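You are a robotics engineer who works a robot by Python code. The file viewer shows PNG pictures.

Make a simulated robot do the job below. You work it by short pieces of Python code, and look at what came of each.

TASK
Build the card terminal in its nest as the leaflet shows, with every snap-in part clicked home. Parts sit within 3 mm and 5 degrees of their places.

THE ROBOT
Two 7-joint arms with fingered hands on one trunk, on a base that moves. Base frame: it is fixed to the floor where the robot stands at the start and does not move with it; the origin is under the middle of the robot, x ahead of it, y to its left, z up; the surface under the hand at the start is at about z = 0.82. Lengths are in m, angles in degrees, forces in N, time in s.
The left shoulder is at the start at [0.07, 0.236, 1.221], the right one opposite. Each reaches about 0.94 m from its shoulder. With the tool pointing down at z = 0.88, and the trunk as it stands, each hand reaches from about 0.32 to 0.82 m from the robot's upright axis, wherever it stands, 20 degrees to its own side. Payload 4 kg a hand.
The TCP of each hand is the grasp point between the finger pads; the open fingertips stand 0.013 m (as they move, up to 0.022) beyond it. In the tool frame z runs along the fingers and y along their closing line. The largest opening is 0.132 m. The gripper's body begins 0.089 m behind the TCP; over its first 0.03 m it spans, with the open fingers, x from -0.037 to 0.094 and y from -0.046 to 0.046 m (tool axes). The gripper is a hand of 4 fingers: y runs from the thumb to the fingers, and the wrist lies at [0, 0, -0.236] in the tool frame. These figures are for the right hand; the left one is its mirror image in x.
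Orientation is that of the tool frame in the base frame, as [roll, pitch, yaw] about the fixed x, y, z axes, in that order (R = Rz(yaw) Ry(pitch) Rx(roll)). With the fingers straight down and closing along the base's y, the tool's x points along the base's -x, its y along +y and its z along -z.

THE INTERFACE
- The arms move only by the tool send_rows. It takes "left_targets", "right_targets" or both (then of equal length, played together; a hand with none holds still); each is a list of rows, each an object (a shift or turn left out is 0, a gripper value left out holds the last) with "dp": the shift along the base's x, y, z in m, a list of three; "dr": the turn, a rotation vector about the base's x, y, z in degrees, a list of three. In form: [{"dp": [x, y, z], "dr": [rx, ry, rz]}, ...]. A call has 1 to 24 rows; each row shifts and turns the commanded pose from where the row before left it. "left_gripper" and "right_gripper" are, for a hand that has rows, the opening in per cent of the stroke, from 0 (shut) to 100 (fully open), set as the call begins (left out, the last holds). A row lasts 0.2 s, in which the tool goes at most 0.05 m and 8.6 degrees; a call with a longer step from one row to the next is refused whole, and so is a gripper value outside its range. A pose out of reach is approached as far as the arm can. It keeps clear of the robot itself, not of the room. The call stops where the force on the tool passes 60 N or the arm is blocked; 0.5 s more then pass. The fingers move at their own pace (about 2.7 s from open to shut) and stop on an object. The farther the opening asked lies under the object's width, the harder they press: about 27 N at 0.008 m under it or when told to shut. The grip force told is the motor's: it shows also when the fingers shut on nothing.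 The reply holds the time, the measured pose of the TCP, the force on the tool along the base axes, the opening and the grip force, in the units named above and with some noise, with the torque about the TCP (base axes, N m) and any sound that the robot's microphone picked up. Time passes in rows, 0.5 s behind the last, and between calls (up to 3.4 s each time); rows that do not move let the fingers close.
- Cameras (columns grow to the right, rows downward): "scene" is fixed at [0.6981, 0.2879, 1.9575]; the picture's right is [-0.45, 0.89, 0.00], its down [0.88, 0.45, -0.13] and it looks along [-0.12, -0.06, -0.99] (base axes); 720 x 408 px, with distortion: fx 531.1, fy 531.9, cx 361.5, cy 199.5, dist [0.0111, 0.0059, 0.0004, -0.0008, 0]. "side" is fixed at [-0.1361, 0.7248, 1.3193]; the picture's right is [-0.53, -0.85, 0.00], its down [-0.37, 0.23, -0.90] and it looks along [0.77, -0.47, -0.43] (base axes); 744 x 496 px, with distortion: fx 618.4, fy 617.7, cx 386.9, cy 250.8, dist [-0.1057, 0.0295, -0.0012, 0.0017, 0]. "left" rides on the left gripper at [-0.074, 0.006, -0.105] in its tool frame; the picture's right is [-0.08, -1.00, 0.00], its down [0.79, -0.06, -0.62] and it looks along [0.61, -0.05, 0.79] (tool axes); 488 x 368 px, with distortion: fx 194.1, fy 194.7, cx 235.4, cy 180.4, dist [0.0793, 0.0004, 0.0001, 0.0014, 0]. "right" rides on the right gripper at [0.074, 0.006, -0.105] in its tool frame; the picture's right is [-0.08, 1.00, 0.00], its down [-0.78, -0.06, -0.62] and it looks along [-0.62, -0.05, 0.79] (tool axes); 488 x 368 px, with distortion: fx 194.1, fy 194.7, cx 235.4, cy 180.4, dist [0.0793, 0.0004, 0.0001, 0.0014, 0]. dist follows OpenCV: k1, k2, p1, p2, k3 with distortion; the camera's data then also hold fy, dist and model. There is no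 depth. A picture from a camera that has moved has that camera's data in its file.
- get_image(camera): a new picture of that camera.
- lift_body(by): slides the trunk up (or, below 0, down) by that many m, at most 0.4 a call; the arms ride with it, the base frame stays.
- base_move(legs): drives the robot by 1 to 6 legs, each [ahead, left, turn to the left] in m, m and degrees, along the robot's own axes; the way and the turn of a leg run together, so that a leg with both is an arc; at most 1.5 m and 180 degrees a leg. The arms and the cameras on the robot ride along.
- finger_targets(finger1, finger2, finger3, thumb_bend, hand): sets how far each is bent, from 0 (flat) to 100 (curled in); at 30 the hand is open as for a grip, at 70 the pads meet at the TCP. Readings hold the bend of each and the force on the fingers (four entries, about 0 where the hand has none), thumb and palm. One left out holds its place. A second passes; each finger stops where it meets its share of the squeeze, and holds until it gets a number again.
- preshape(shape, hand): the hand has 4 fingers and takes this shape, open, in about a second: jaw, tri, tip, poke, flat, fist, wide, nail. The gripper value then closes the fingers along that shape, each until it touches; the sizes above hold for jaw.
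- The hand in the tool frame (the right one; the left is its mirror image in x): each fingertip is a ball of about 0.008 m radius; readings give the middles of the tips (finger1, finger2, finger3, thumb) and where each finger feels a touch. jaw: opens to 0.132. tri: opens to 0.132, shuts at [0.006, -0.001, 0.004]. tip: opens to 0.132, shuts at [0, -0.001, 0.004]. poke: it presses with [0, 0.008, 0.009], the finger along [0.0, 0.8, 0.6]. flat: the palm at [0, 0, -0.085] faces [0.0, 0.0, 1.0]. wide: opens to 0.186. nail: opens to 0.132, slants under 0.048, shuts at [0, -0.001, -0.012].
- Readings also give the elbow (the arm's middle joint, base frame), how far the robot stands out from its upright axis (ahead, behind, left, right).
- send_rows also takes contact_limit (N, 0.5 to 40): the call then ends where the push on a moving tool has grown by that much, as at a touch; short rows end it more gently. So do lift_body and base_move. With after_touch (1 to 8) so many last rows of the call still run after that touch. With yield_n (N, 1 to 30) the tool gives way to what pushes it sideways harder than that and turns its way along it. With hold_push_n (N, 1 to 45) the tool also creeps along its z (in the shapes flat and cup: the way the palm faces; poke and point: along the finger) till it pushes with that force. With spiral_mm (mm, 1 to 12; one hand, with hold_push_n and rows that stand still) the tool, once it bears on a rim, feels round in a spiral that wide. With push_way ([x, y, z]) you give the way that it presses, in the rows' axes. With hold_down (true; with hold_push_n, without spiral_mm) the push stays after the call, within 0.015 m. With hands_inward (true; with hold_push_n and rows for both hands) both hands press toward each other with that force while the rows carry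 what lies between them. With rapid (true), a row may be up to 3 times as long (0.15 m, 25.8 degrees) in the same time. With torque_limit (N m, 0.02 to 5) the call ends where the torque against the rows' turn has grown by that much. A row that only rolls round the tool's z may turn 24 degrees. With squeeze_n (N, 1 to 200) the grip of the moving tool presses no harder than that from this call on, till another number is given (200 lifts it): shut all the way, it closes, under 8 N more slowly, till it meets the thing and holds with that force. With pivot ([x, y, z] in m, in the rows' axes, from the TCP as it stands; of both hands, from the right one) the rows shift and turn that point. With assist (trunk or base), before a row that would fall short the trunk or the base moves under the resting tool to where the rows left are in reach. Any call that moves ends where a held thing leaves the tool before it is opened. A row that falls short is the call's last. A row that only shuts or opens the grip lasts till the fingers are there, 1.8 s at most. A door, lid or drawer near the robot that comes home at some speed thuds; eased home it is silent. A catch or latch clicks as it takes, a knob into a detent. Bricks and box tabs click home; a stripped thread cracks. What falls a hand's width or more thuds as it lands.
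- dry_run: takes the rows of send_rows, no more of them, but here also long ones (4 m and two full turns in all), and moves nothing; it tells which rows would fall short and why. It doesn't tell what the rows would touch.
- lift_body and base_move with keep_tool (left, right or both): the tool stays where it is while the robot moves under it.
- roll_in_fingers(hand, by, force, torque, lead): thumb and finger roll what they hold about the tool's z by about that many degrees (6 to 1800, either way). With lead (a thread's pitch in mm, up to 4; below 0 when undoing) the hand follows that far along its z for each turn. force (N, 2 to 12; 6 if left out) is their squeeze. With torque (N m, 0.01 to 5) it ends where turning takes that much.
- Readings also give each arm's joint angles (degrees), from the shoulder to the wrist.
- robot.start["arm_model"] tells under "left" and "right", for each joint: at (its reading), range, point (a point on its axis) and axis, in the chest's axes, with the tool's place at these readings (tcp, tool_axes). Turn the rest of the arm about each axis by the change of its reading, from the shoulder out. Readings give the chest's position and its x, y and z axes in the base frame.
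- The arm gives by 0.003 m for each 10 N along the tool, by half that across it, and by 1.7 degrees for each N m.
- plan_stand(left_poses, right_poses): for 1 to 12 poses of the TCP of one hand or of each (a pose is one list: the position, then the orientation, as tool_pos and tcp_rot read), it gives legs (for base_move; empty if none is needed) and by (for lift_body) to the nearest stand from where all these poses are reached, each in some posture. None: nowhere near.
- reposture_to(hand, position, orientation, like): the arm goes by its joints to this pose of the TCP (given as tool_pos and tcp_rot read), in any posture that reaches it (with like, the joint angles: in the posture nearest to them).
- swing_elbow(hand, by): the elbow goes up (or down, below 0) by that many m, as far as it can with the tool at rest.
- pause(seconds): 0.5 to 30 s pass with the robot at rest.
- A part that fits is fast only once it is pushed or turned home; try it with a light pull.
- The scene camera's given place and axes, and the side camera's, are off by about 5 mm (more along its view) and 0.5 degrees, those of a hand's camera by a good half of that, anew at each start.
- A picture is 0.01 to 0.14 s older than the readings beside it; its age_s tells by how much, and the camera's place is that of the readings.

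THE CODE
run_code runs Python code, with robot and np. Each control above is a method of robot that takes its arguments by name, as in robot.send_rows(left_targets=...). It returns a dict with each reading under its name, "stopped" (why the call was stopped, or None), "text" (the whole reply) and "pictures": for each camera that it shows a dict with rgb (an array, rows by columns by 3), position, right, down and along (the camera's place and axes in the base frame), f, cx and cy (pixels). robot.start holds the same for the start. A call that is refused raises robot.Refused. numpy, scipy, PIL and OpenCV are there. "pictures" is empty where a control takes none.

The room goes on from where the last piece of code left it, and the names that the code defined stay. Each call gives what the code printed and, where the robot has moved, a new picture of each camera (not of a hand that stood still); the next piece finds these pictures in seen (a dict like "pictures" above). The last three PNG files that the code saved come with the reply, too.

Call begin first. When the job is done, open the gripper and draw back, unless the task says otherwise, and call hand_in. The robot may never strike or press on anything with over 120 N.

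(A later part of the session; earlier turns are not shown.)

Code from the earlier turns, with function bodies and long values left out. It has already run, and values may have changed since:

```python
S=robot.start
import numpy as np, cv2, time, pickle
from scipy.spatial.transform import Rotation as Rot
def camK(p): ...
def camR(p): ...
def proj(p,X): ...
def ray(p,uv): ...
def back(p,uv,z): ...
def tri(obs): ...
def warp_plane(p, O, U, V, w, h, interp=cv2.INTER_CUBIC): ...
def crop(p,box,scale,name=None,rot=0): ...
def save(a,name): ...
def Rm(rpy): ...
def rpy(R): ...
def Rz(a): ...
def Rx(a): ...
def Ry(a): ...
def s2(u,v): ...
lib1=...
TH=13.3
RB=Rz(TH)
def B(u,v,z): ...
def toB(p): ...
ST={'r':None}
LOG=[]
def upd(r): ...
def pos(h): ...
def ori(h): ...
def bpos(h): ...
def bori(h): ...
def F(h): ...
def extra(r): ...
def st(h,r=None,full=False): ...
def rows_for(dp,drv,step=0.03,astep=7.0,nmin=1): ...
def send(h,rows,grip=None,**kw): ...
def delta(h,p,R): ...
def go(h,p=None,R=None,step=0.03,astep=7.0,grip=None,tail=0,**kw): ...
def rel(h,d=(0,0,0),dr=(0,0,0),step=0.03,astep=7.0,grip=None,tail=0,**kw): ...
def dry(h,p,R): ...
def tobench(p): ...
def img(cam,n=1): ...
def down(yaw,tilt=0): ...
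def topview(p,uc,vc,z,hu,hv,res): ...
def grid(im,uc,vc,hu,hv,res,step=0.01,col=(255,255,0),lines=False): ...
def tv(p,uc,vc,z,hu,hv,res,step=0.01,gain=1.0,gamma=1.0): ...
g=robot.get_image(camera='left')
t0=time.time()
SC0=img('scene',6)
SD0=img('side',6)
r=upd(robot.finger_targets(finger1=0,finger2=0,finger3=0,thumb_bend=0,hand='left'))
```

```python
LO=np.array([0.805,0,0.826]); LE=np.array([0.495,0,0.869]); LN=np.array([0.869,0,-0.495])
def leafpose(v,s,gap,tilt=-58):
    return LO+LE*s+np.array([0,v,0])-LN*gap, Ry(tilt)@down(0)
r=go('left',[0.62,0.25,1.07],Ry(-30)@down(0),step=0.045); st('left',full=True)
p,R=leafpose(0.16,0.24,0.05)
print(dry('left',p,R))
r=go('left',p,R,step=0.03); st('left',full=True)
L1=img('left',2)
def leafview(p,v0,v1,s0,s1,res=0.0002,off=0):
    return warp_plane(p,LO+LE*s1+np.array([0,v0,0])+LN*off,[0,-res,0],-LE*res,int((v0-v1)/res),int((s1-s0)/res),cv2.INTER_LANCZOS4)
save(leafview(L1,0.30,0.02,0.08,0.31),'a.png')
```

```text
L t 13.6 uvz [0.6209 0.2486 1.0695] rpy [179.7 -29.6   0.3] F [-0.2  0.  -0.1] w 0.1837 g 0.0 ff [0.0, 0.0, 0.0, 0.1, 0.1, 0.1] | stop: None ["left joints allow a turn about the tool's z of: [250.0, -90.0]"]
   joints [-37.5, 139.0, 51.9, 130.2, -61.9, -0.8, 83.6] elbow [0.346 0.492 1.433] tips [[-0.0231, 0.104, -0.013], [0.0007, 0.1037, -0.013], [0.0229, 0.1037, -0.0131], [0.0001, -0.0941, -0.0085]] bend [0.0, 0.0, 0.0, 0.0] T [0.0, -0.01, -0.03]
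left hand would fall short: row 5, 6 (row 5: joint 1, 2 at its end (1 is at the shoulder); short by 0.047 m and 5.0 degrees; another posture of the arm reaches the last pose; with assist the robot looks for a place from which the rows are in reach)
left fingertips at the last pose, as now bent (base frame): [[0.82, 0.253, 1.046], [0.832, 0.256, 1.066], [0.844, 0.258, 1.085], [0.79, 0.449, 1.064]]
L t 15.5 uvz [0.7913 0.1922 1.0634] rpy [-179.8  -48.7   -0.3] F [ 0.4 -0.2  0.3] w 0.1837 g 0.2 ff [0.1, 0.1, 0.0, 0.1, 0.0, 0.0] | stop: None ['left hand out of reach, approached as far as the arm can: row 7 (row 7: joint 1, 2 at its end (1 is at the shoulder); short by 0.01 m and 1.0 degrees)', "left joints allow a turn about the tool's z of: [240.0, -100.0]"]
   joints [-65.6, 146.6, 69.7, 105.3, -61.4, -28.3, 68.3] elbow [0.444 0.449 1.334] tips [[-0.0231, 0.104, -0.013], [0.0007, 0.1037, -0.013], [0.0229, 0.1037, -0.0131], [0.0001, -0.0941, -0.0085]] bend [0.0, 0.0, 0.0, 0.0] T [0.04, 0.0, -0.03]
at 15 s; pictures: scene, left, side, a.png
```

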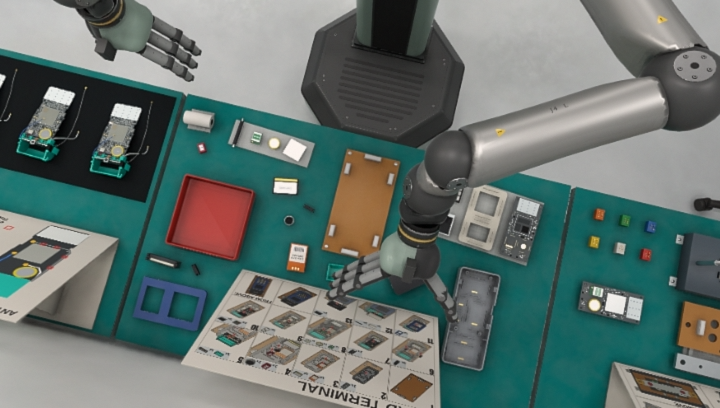

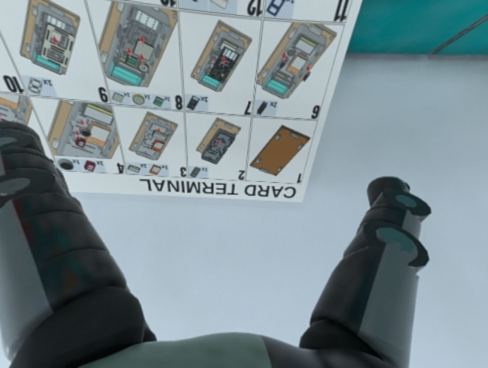

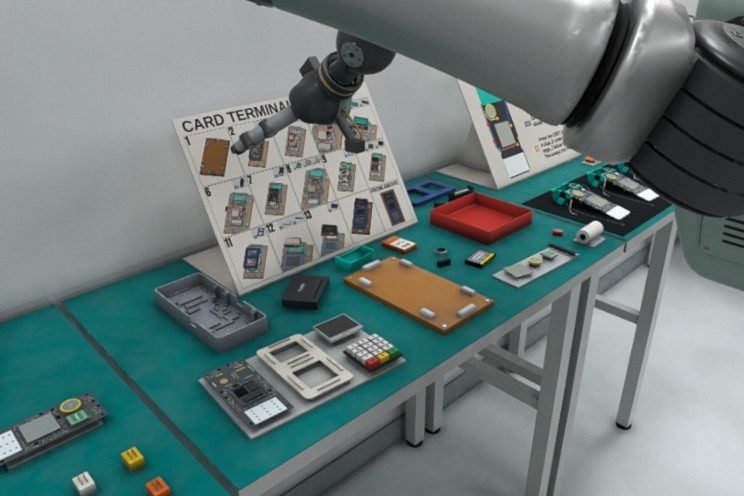

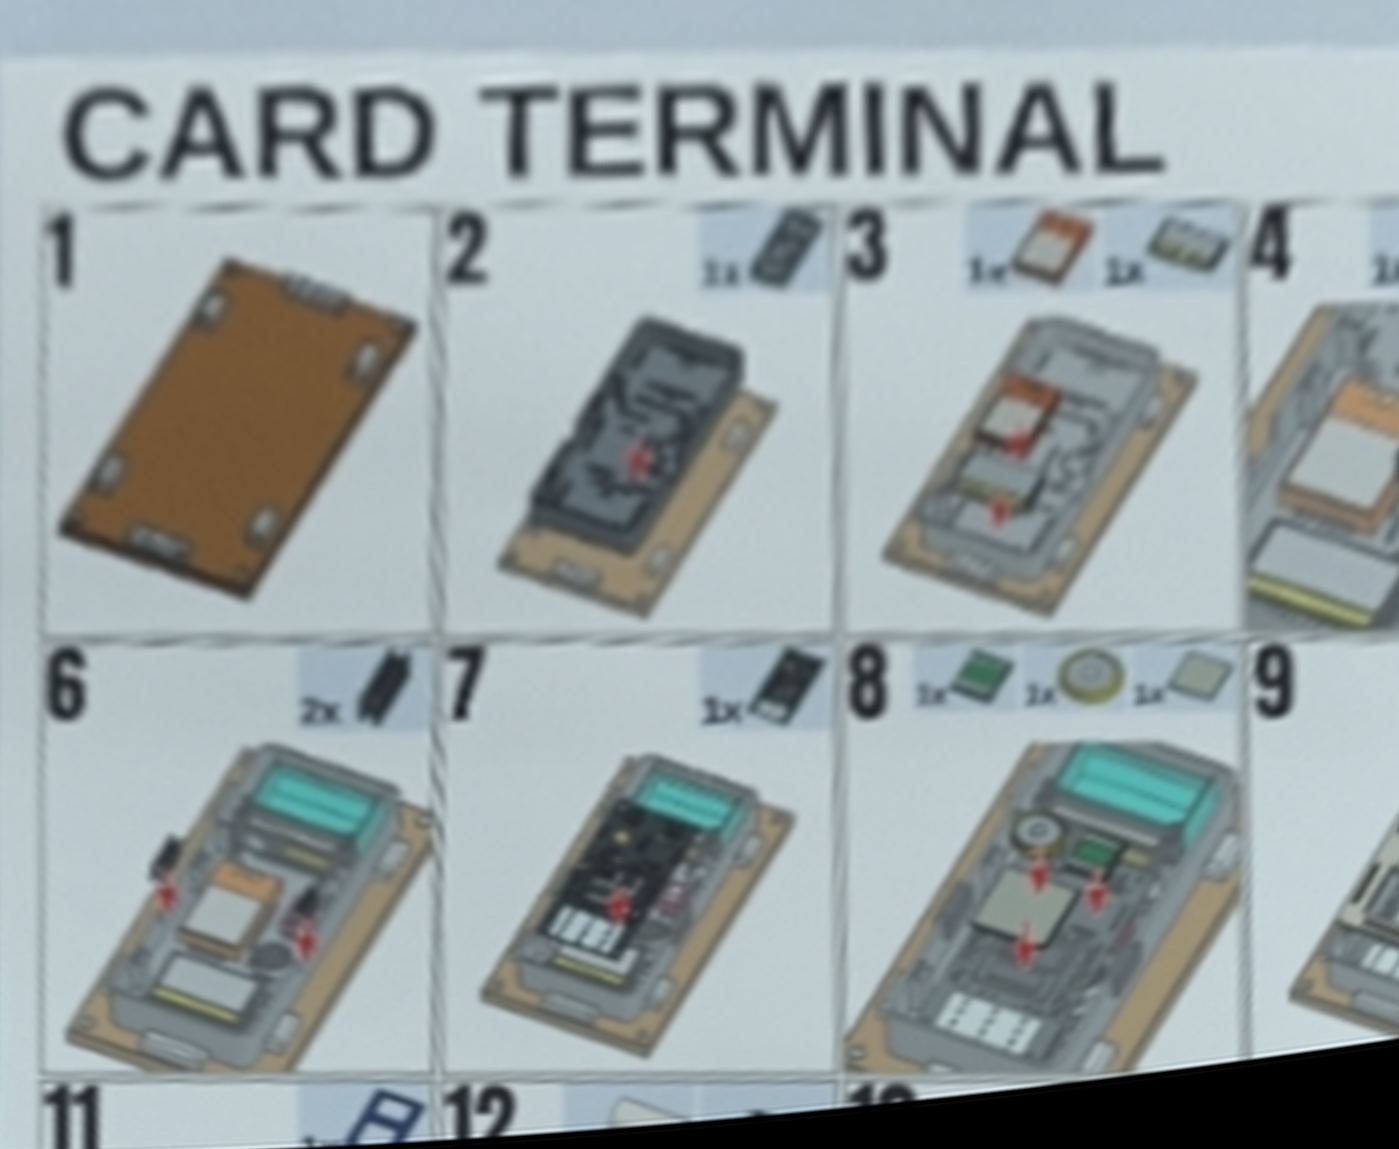

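```python
lib2=r'''
from scipy.optimize import least_squares
AM=robot.start['arm_model']
def fk(h,q,allp=False):
    m=AM[h]; R=np.eye(3); t=np.zeros(3); pts=[]
    for i in range(7):
        a=np.array(m['axis'][i]); a=a/np.linalg.norm(a); p=np.array(m['point'][i])
        pts.append(R@p+t)
        Ri=Rot.from_rotvec(a*np.radians(q[i]-m['at'][i])).as_matrix()
        t=t+R@(p-Ri@p); R=R@Ri
    P=R@np.array(m['tcp'])+t; Q=R@np.array(m['tool_axes']).T
    C=np.array(ST['r']['chest axes']).T; c=np.array(ST['r']['chest position'])
    if abs(C[1,0]-np.sin(np.radians(ST['r']['robot x, y, heading'][2])))>0.05: C=C.T
    Pw=toB(C@P+c); Qw=RB.T@C@Q
    if allp: return Pw,Qw,np.array([toB(C@x+c) for x in pts])
    return Pw,Qw
def ik(h,p,R,q0,wc=0.002,dz=0,du=0,dv=0):
    rg=np.array(AM[h]['range']); mid=rg.mean(1); half=(rg[:,1]-rg[:,0])/2
    p=np.array(p,float)-np.array([du,dv,dz])
    def f(q):
        P,Q=fk(h,q)
        return np.r_[(P-p),0.2*Rot.from_matrix(Q@R.T).as_rotvec(),wc*((q-mid)/half)**3]
    s=least_squares(f,np.clip(q0,rg[:,0]+1,rg[:,1]-1),bounds=(rg[:,0],rg[:,1]),max_nfev=80)
    e=f(s.x); marg=np.minimum(s.x-rg[:,0],rg[:,1]-s.x)
    return s.x,np.linalg.norm(e[:6]),marg.min()
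def iks(h,p,R,n=10,show=True,**kw):
    rg=np.array(AM[h]['range']); rs=np.random.RandomState(0); out=[]
    for i in range(n):
        q0=np.array(ST['r'][h+'_joint angles']) if i==0 else rs.uniform(rg[:,0],rg[:,1])
        q,e,m=ik(h,p,R,q0,**kw)
        if e<0.003 and not any(np.abs(q-o[0]).max()<8 for o in out): out.append((q,e,m))
    out.sort(key=lambda o:-o[2])
    if show:
        for q,e,m in out: print('  ',np.round(q),'err %.4f marg %.0f'%(e,m),'elbow',np.round(fk(h,q,True)[2][3],2))
        if not out: print('   none')
    return out
def repost(h,p,R,like=None):
    kw={} if like is None else {'like':[float(x) for x in like]}
    return upd(robot.reposture_to(hand=h,position=(RB@np.array(p,float)).tolist(),orientation=rpy(RB@R).tolist(),**kw))
'''
open('lib2.py','w').write(lib2); exec(lib2)
for h in ('left','right'):
    P,Q=fk(h,ST['r'][h+'_joint angles']); print(P-bpos(h),rpy(Q@bori(h).T))
for v,s in [(0.2,0.25),(-0.07,0.25),(-0.07,0.1),(0.2,0.1)]:
    print(v,s); iks('left',*leafpose(v,s,0.03))
print('back'); iks('left',[0.65,0.25,1.08],Ry(-45)@down(0))
for yaw in (0,-90,90,180):
    print('left nest',yaw); iks('left',[0.61,0.086,0.86],down(yaw))
```

```text
[-0.002  -0.0022  0.0021] [-0.0361 -0.2542 -0.1068]
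[-0.0031 -0.0025 -0.0008] [0.0147 0.061  0.0429]
0.2 0.25
   [ 58.  24. -38.  85. -45. -63.  -8.] err 0.0000 marg 39 elbow [0.45 0.4  1.07]
   [ 64.  27. -46.  84. -49. -59.   2.] err 0.0000 marg 35 elbow [0.46 0.42 1.1 ]
   [ 76.  32. -65.  84. -51. -51.  19.] err 0.0000 marg 33 elbow [0.47 0.44 1.16]
-0.07 0.25
   [ 77.  -7. -64.  54. -35. -65.   6.] err 0.0000 marg 16 elbow [0.5  0.21 1.16]
-0.07 0.1
   [ 64.   0. -77.  71. -19. -71.   6.] err 0.0000 marg 23 elbow [0.48 0.25 1.07]
   [ 60.   0. -74.  72.  -6. -72. -10.] err 0.0000 marg 23 elbow [0.47 0.25 1.05]
0.2 0.1
   [ 50.  37. -59.  99. -23. -61.  -5.] err 0.0000 marg 45 elbow [0.4  0.47 1.04]
   [ 38.  31. -44. 100. -14. -63. -26.] err 0.0000 marg 44 elbow [0.37 0.44 0.99]
back
   [ 130.   47. -116.  134.  -70.  -22.   84.] err 0.0000 marg 10 elbow [0.37 0.52 1.38]
   [-39. 138.  50. 134. -60. -21.  85.] err 0.0000 marg 9 elbow [0.35 0.49 1.42]
   [  25.    3.   -7.  136.    1. -115.  -83.] err 0.0028 marg 0 elbow [0.34 0.3  0.92]
left nest 0
   none
left nest -90
   [ 105.   11. -119.   94.  -63.   13.   -8.] err 0.0000 marg 21 elbow [0.5  0.32 1.29]
left nest 90
   [ 121.   -3. -146.   98.  -30.   24. -172.] err 0.0001 marg 0 elbow [0.47 0.25 1.38]
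left nest 180
   [ 105.   11. -120.   94.  -62.   13.  -98.] err 0.0000 marg 22 elbow [0.5  0.32 1.29]
at 15 s; pictures: none, as the robot has not moved
```

```python
r=go('left',[0.60,0.30,1.12],Ry(-48)@down(0),step=0.04); st('left',full=True)
o=iks('left',[0.62,0.28,1.12],Ry(-58)@down(0))
try:
    r=repost('left',[0.62,0.28,1.12],Ry(-58)@down(0),like=[75,45,-65,130,-55,-55,35]); st('left',full=True)
except robot.Refused as e: print('refused',e)
```

```text
L t 17.2 uvz [0.6087 0.2972 1.1181] rpy [-179.8  -48.2   -0.2] F [-0.5 -0.1  1. ] w 0.1837 g 0.0 ff [0.0, 0.1, 0.0, 0.1, 0.1, 0.0] | stop: None ['left hand out of reach, approached as far as the arm can: row 6 (row 6: joint 4 at its end (1 is at the shoulder); short by 0.007 m and 0.0 degrees)', "left joints allow a turn about the tool's z of: [250.0, -90.0]"]
   joints [-36.3, 122.0, 60.0, 144.1, -72.1, -18.6, 82.3] elbow [0.298 0.563 1.379] tips [[-0.0231, 0.104, -0.013], [0.0007, 0.1037, -0.013], [0.0229, 0.1037, -0.0131], [0.0001, -0.0941, -0.0085]] bend [0.0, 0.0, 0.0, 0.0] T [0.02, 0.0, 0.02]
   none
refused it found no way there; nothing moved
at 17 s; pictures: scene, left, side
```

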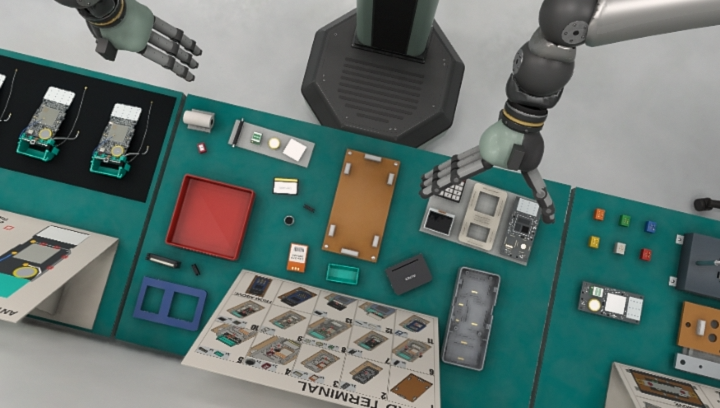

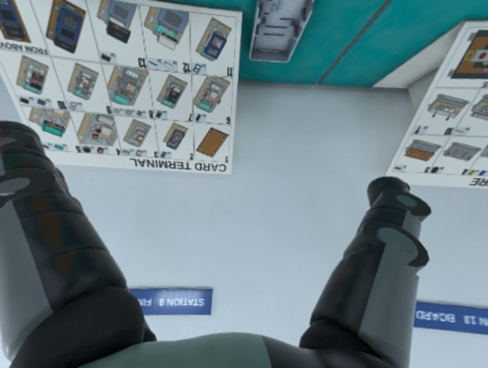

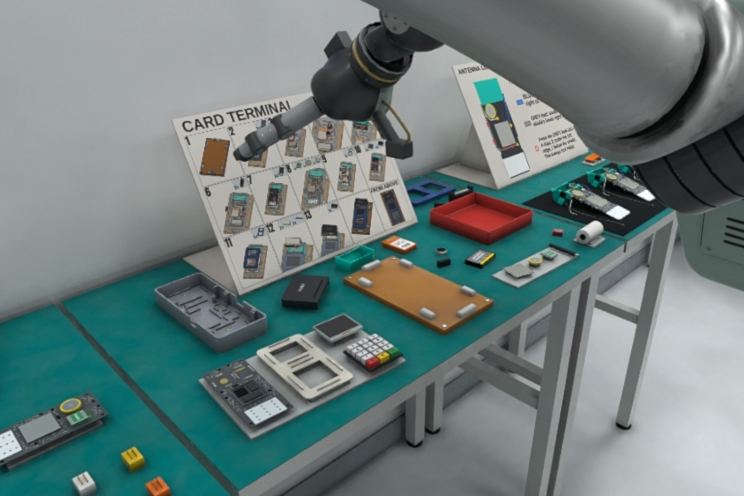

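```python
p=[0.70,0.35,1.16];R=Ry(-50)@down(0)
o=iks('left',p,R)
try:
    r=repost('left',p,R,like=[100,50,-75,118,-70,-40,55]); st('left',full=True)
except robot.Refused as e: print('refused',e)
```

```text
[-24. 125.  38. 124. -52. -13.  61.] err 0.0000 marg 20 elbow [0.27 0.55 1.41]
   [ 127.   65. -104.  123.  -71.  -18.   56.] err 0.0000 marg 13 elbow [0.3  0.58 1.32]
L t 23.5 uvz [0.6996 0.3509 1.1614] rpy [180.  -50.1   0.1] F [ 0.5 -0.  -0.2] w 0.1837 g 0.1 ff [0.0, 0.1, 0.1, 0.0, 0.1, 0.1] | stop: None []
   joints [122.0, 65.1, -96.2, 123.3, -74.9, -18.8, 56.2] elbow [0.312 0.586 1.309] tips [[-0.0231, 0.104, -0.013], [0.0007, 0.1037, -0.013], [0.0229, 0.1037, -0.0131], [0.0001, -0.0941, -0.0085]] bend [0.0, 0.0, 0.0, 0.0] T [-0.02, -0.03, -0.02]
at 24 s; pictures: scene, left, side
```

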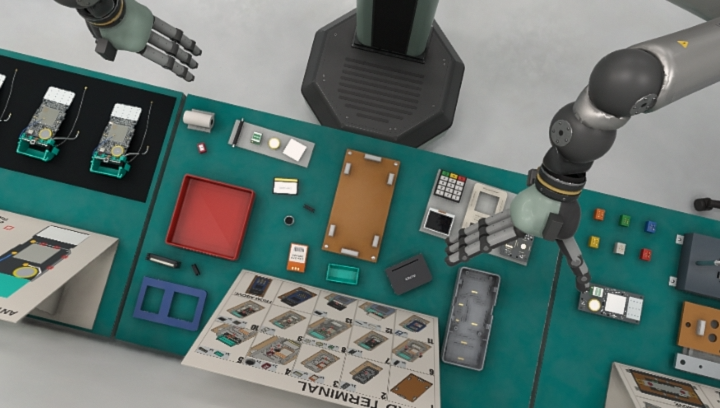

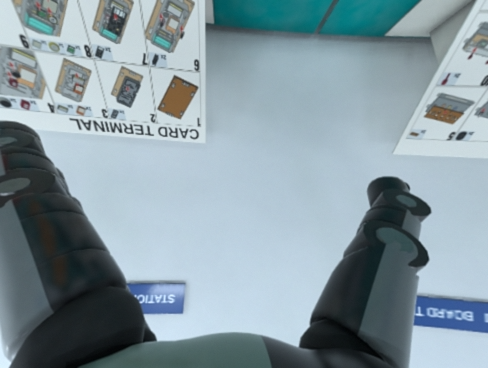

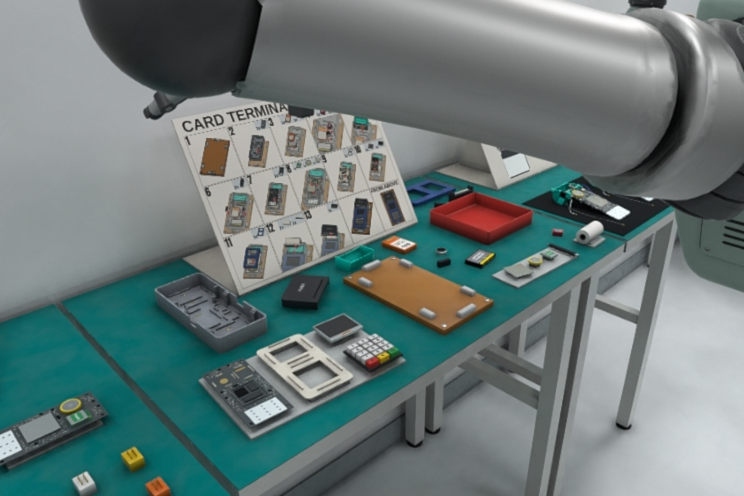

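```python
p,R=leafpose(0.16,0.26,0.06,-62)
print(dry('left',p,R))
r=go('left',p,R,step=0.03); st('left',full=True)
p,R=leafpose(0.16,0.26,0.03,-62)
r=go('left',p,R,step=0.01,contact_limit=3); st('left',full=True)
LV={}
LV['a']=img('left',3)
save(leafview(LV['a'],0.29,0.03,0.16,0.27,0.00015),'a.png')
```

```text
every row is in reach
left fingertips at the last pose, as now bent (base frame): [[0.824, 0.251, 1.066], [0.834, 0.254, 1.086], [0.845, 0.256, 1.107], [0.793, 0.448, 1.084]]
L t 26.1 uvz [0.8818 0.1589 1.0806] rpy [179.8 -61.8   0. ] F [ 0.1 -0.2  0.5] w 0.1837 g 0.0 ff [0.0, 0.1, 0.0, 0.1, 0.0, 0.1] | stop: None ["left joints allow a turn about the tool's z of: [250.0, -300.0]"]
   joints [104.1, 27.9, -104.6, 90.8, -48.5, -41.5, 52.5] elbow [0.472 0.42  1.29 ] tips [[-0.0231, 0.104, -0.013], [0.0007, 0.1037, -0.013], [0.0229, 0.1037, -0.0131], [0.0001, -0.0941, -0.0085]] bend [0.0, 0.0, 0.0, 0.0] T [0.0, 0.0, 0.02]
L t 27.9 uvz [0.9069 0.1587 1.0657] rpy [-179.8  -62.    -0.2] F [ 0.8 -0.1 -0.3] w 0.1837 g 0.0 ff [0.0, 0.0, 0.1, 0.0, 0.0, 0.0] | stop: None ["left joints allow a turn about the tool's z of: [250.0, -290.0]"]
   joints [102.2, 26.0, -106.0, 84.9, -43.2, -40.1, 47.9] elbow [0.481 0.41  1.279] tips [[-0.0231, 0.104, -0.013], [0.0007, 0.1037, -0.013], [0.0229, 0.1037, -0.0131], [0.0001, -0.0941, -0.0085]] bend [0.0, 0.0, 0.0, 0.0] T [-0.02, 0.02, -0.02]
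at 28 s; pictures: scene, left, side, a.png
```

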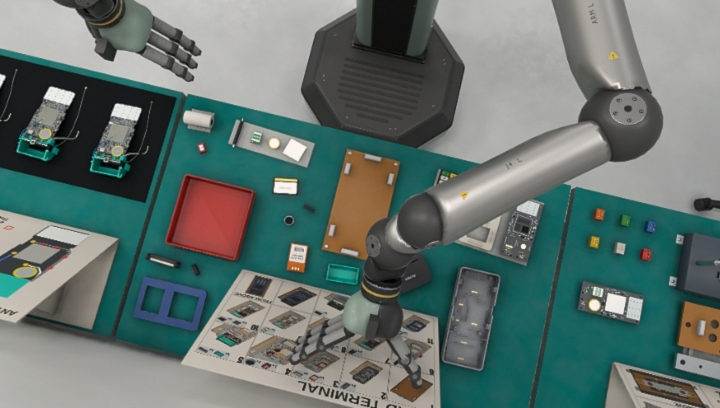

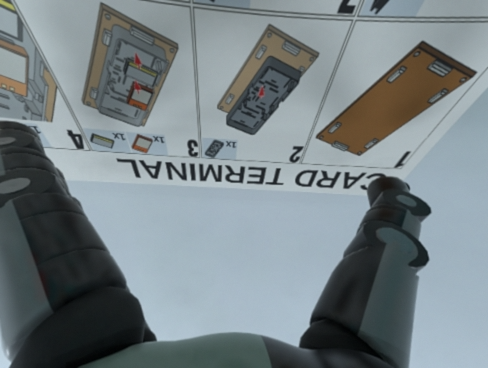

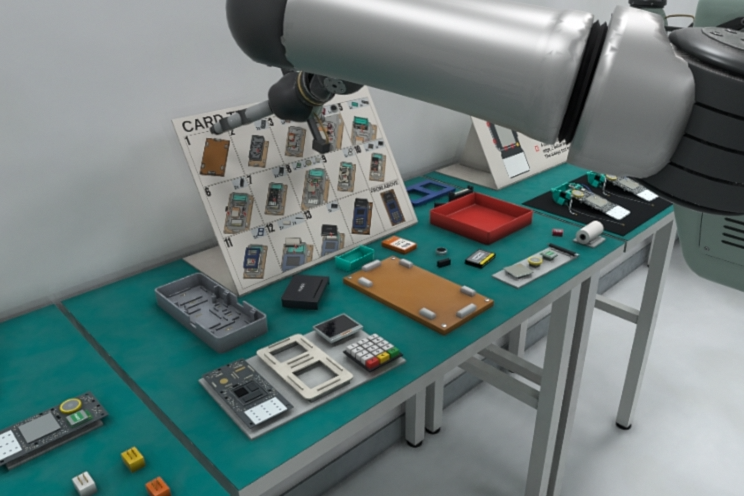

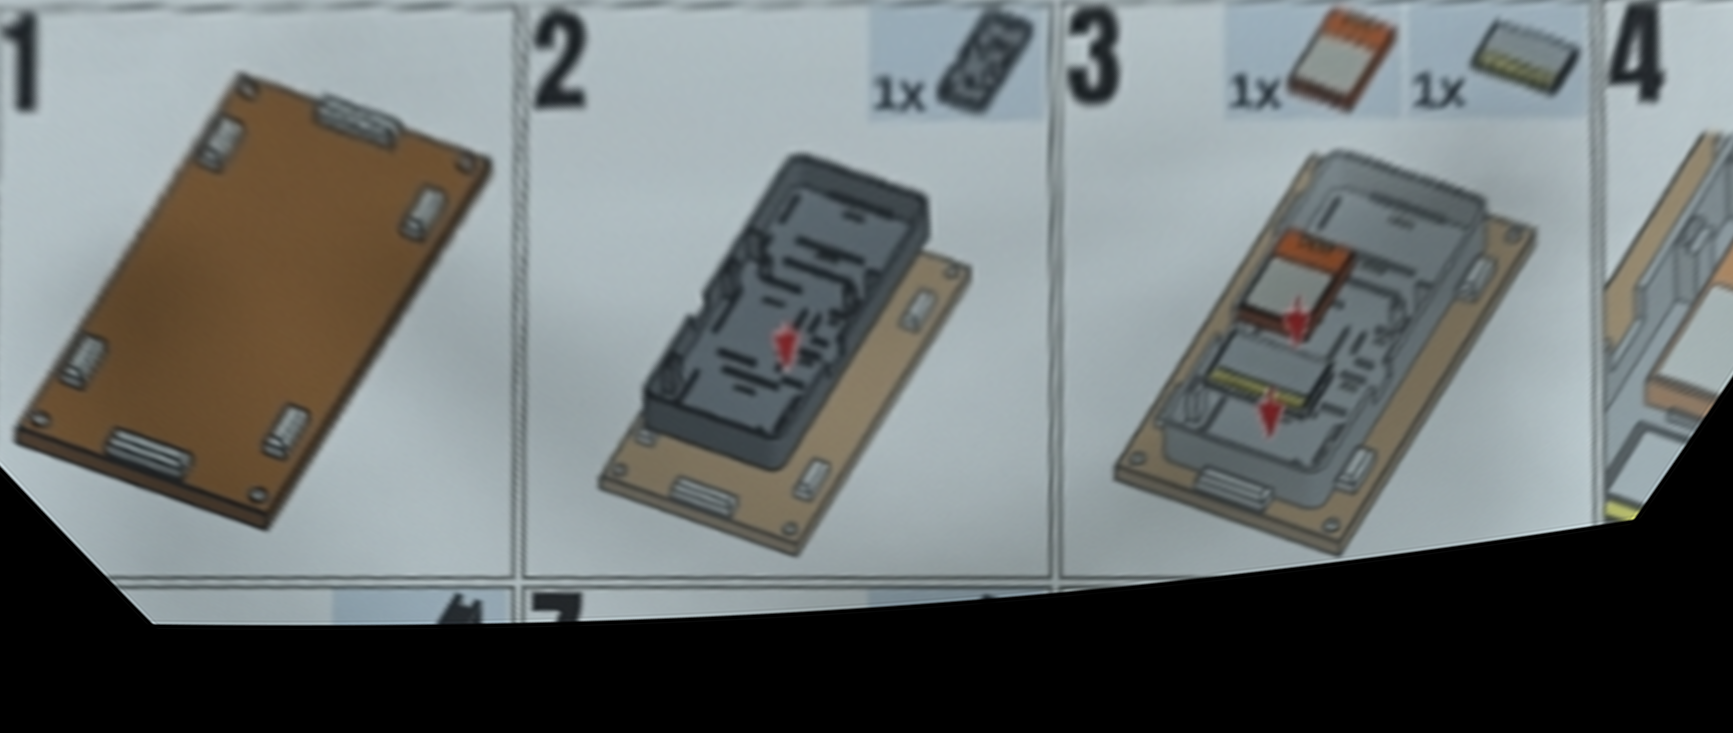

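```python
def cellc(n):
    i=(n-1)//5; j=(n-1)%5
    return 0.252-0.0802*j, 0.2265-0.087*i
def sharpen(im,s=4,a=1.0):
    f=im.astype(np.float32); g=cv2.GaussianBlur(f,(0,0),s); o=f+a*(f-g)
    return np.clip(o,0,255).astype(np.uint8)
def cellimg(n,res=0.00009):
    v,s=cellc(n)
    im=leafview(LV[n],v+0.044,v-0.044,s-0.047,s+0.047,res)
    im=np.clip(im.astype(np.float32)*1.3,0,255).astype(np.uint8)
    return sharpen(im,6,0.8)
def scan(n,gap=0.02,tilt=-62,ds=0.045):
    v,s=cellc(n); p,R=leafpose(v,s+ds,gap,tilt)
    t=dry('left',p,R)
    if 'every row' not in t: print(n,t); return
    r=go('left',p,R,step=0.02,tail=1); st('left')
    LV[n]=img('left',3)
for n in (3,4,5): scan(n)
for n,f in zip((3,4,5),'abc'): save(cellimg(n),f+'.png')
```

```text
L t 29.7 uvz [0.9236 0.0924 1.0736] rpy [-179.8  -62.2   -0.3] F [ 1.2  0.5 -0.2] w 0.1837 g 0.0 ff [0.1, 0.0, 0.0, 0.0, 0.0, 0.1] | stop: None ["left joints allow a turn about the tool's z of: [250.0, -280.0]"]
L t 31.4 uvz [0.9216 0.013  1.0707] rpy [-179.8  -61.9    0.1] F [-0.9  1.  -0.1] w 0.1837 g 0.0 ff [0.1, 0.1, 0.0, 0.0, 0.0, 0.0] | stop: None ["left joints allow a turn about the tool's z of: [260.0, -270.0]"]
L t 33.0 uvz [ 0.9217 -0.0709  1.0703] rpy [179.5 -62.    0.3] F [-0.4  1.   0.5] w 0.1837 g 0.3 ff [0.0, 0.0, 0.0, 0.0, 0.0, 0.1] | stop: None ["left joints allow a turn about the tool's z of: [100.0, -240.0]"]
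at 33 s; pictures: scene, left, side, a.png, b.png, c.png
```

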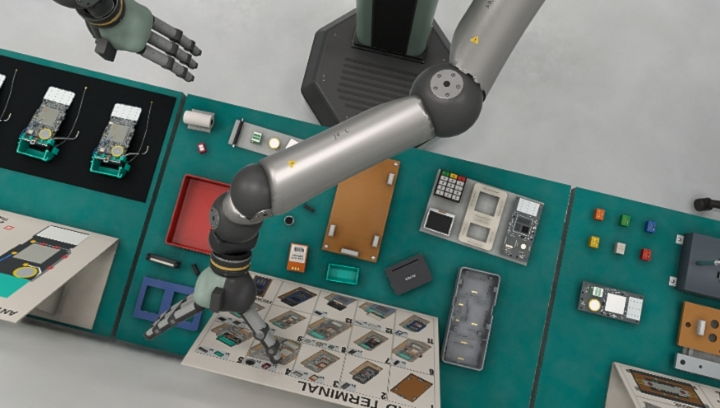

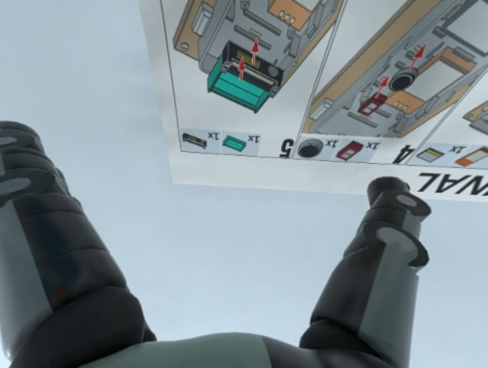

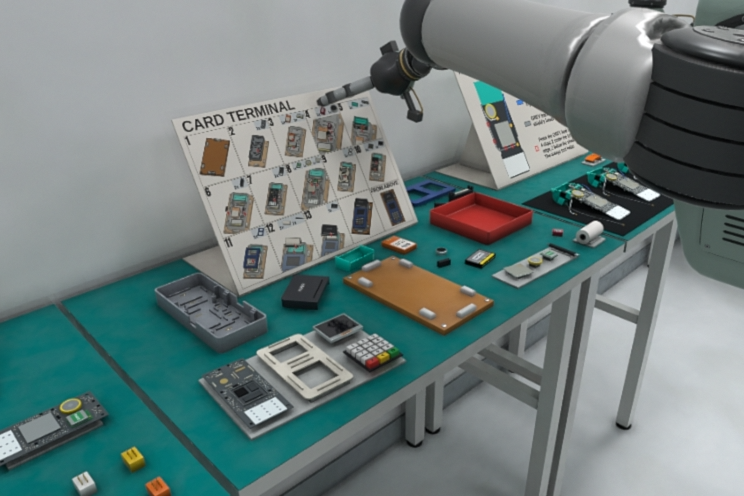

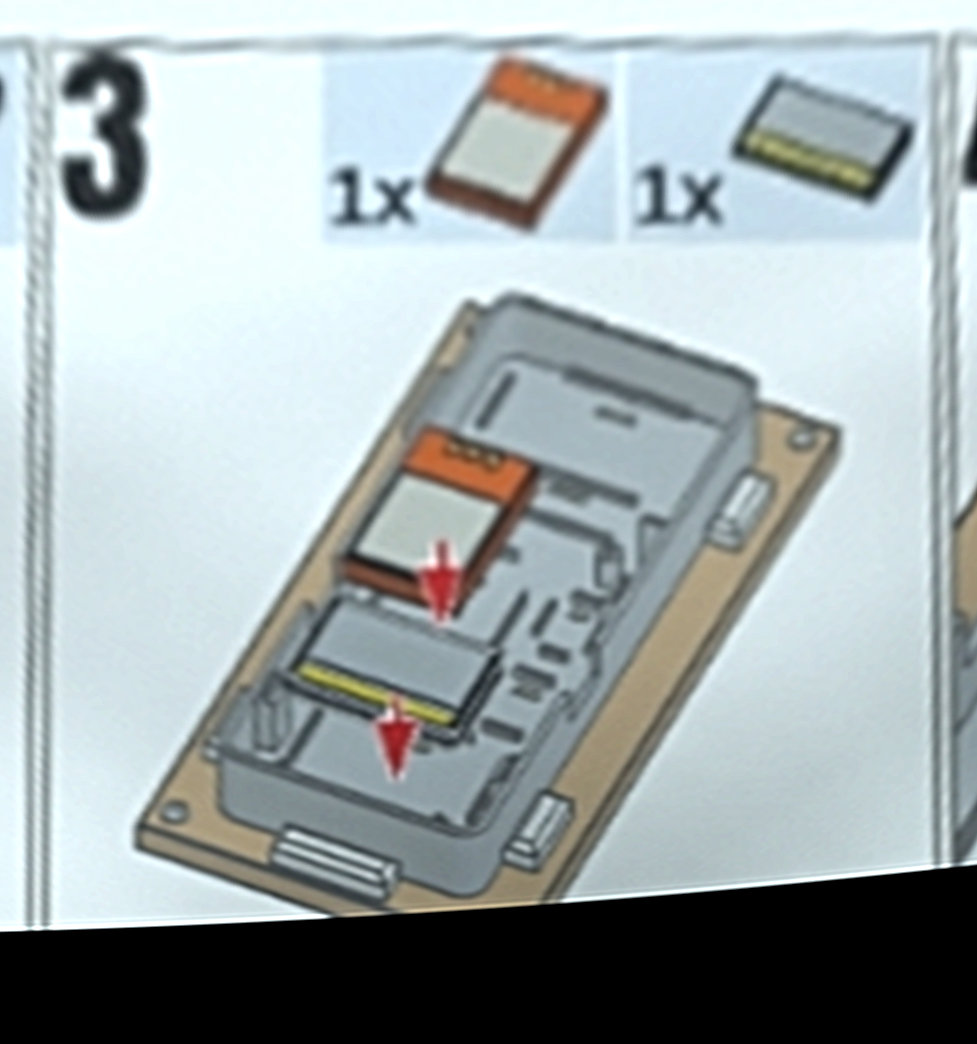

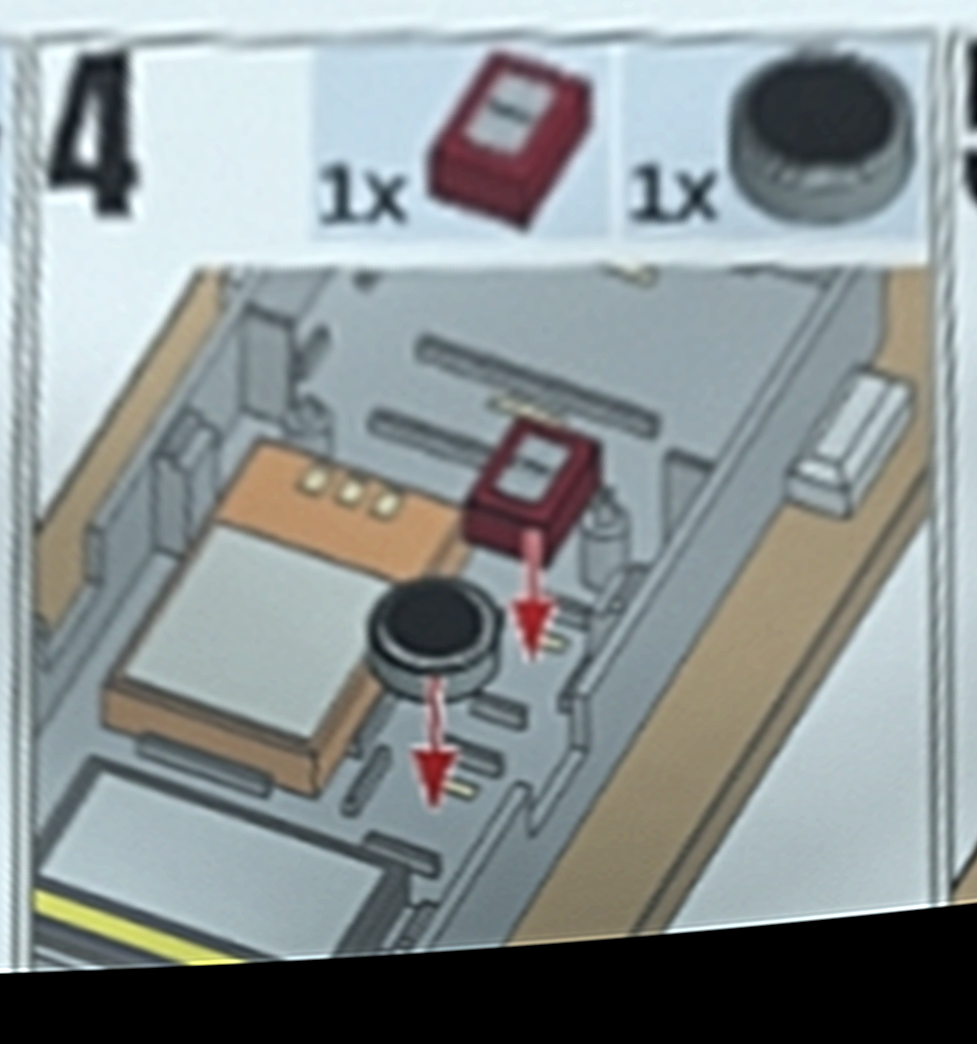

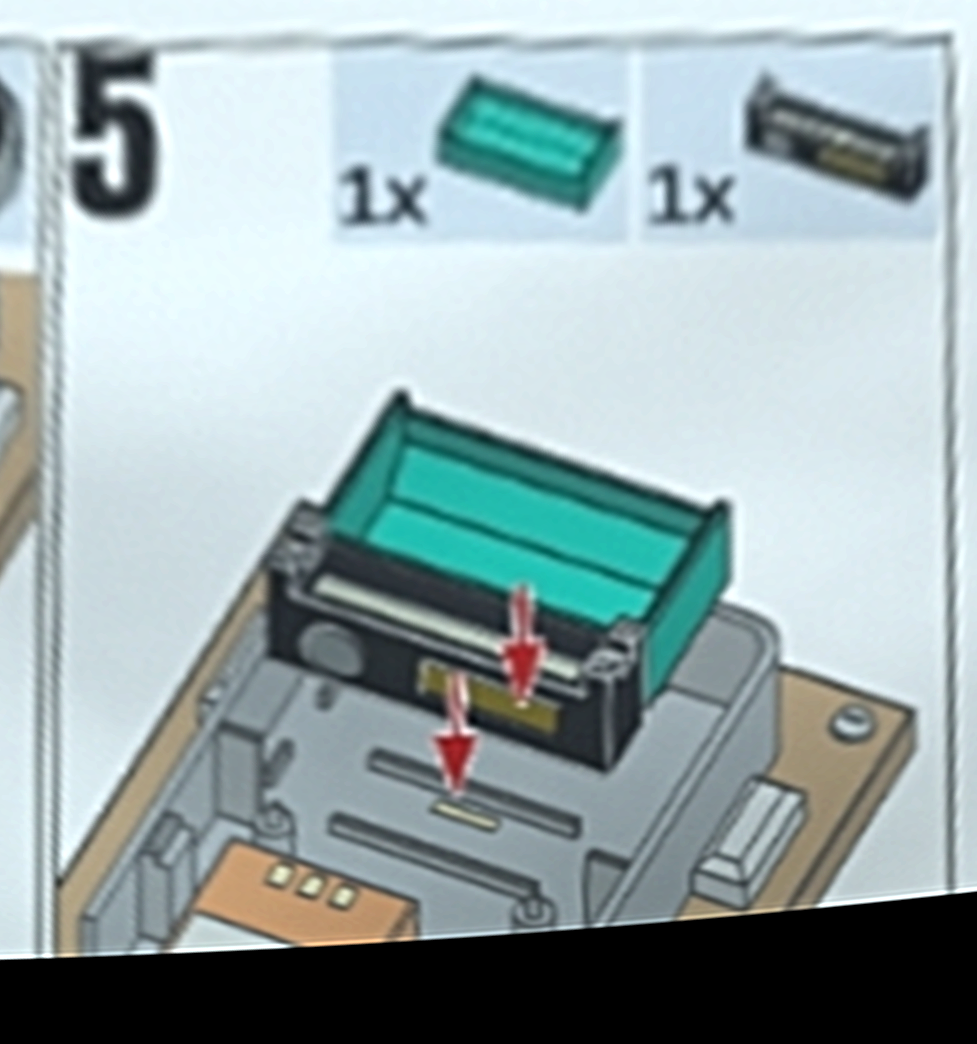

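```python
def cellimg(n,res=0.00009):
    v,s=cellc(n)
    im=leafview(LV[n],v+0.044,v-0.044,s-0.047,s+0.047,res)
    im=np.clip(im.astype(np.float32)*1.2,0,255).astype(np.uint8)
    return sharpen(im,6,0.8)
for n in (10,9,8): scan(n,gap=0.018,tilt=-60,ds=0.035)
for n,f in zip((8,9,10),'abc'): save(cellimg(n),f+'.png')
st('left',full=True)
```

```text
L t 34.6 uvz [ 0.8751 -0.0674  0.9875] rpy [-179.9  -60.2    0. ] F [-0.9  0.2 -0.8] w 0.1837 g 0.1 ff [0.0, 0.0, 0.1, 0.1, 0.1, 0.0] | stop: None ["left joints allow a turn about the tool's z of: [110.0, -250.0]"]
L t 36.0 uvz [0.8752 0.0111 0.9874] rpy [-179.8  -60.1   -0.2] F [-0.4  0.3 -0.3] w 0.1837 g 0.1 ff [0.1, 0.0, 0.0, 0.0, 0.0, 0.1] | stop: None ["left joints allow a turn about the tool's z of: [270.0, -270.0]"]
L t 37.5 uvz [0.8755 0.091  0.9869] rpy [180.  -59.6   0.2] F [-0.8 -0.2 -1.3] w 0.1837 g 0.1 ff [0.0, 0.0, 0.0, 0.0, 0.1, 0.0] | stop: None ["left joints allow a turn about the tool's z of: [260.0, -280.0]"]
L t 37.5 uvz [0.8755 0.091  0.9869] rpy [180.  -59.6   0.2] F [-0.8 -0.2 -1.3] w 0.1837 g 0.1 ff [0.0, 0.0, 0.0, 0.0, 0.1, 0.0] | stop: None ["left joints allow a turn about the tool's z of: [260.0, -280.0]"]
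   joints [94.9, 17.3, -106.8, 83.3, -44.7, -46.9, 54.4] elbow [0.499 0.358 1.241] tips [[-0.0231, 0.104, -0.013], [0.0007, 0.1037, -0.013], [0.0229, 0.1037, -0.0131], [0.0001, -0.0941, -0.0085]] bend [0.0, 0.0, 0.0, 0.0] T [-0.01, 0.01, 0.0]
at 38 s; pictures: scene, left, side, a.png, b.png, c.png
```

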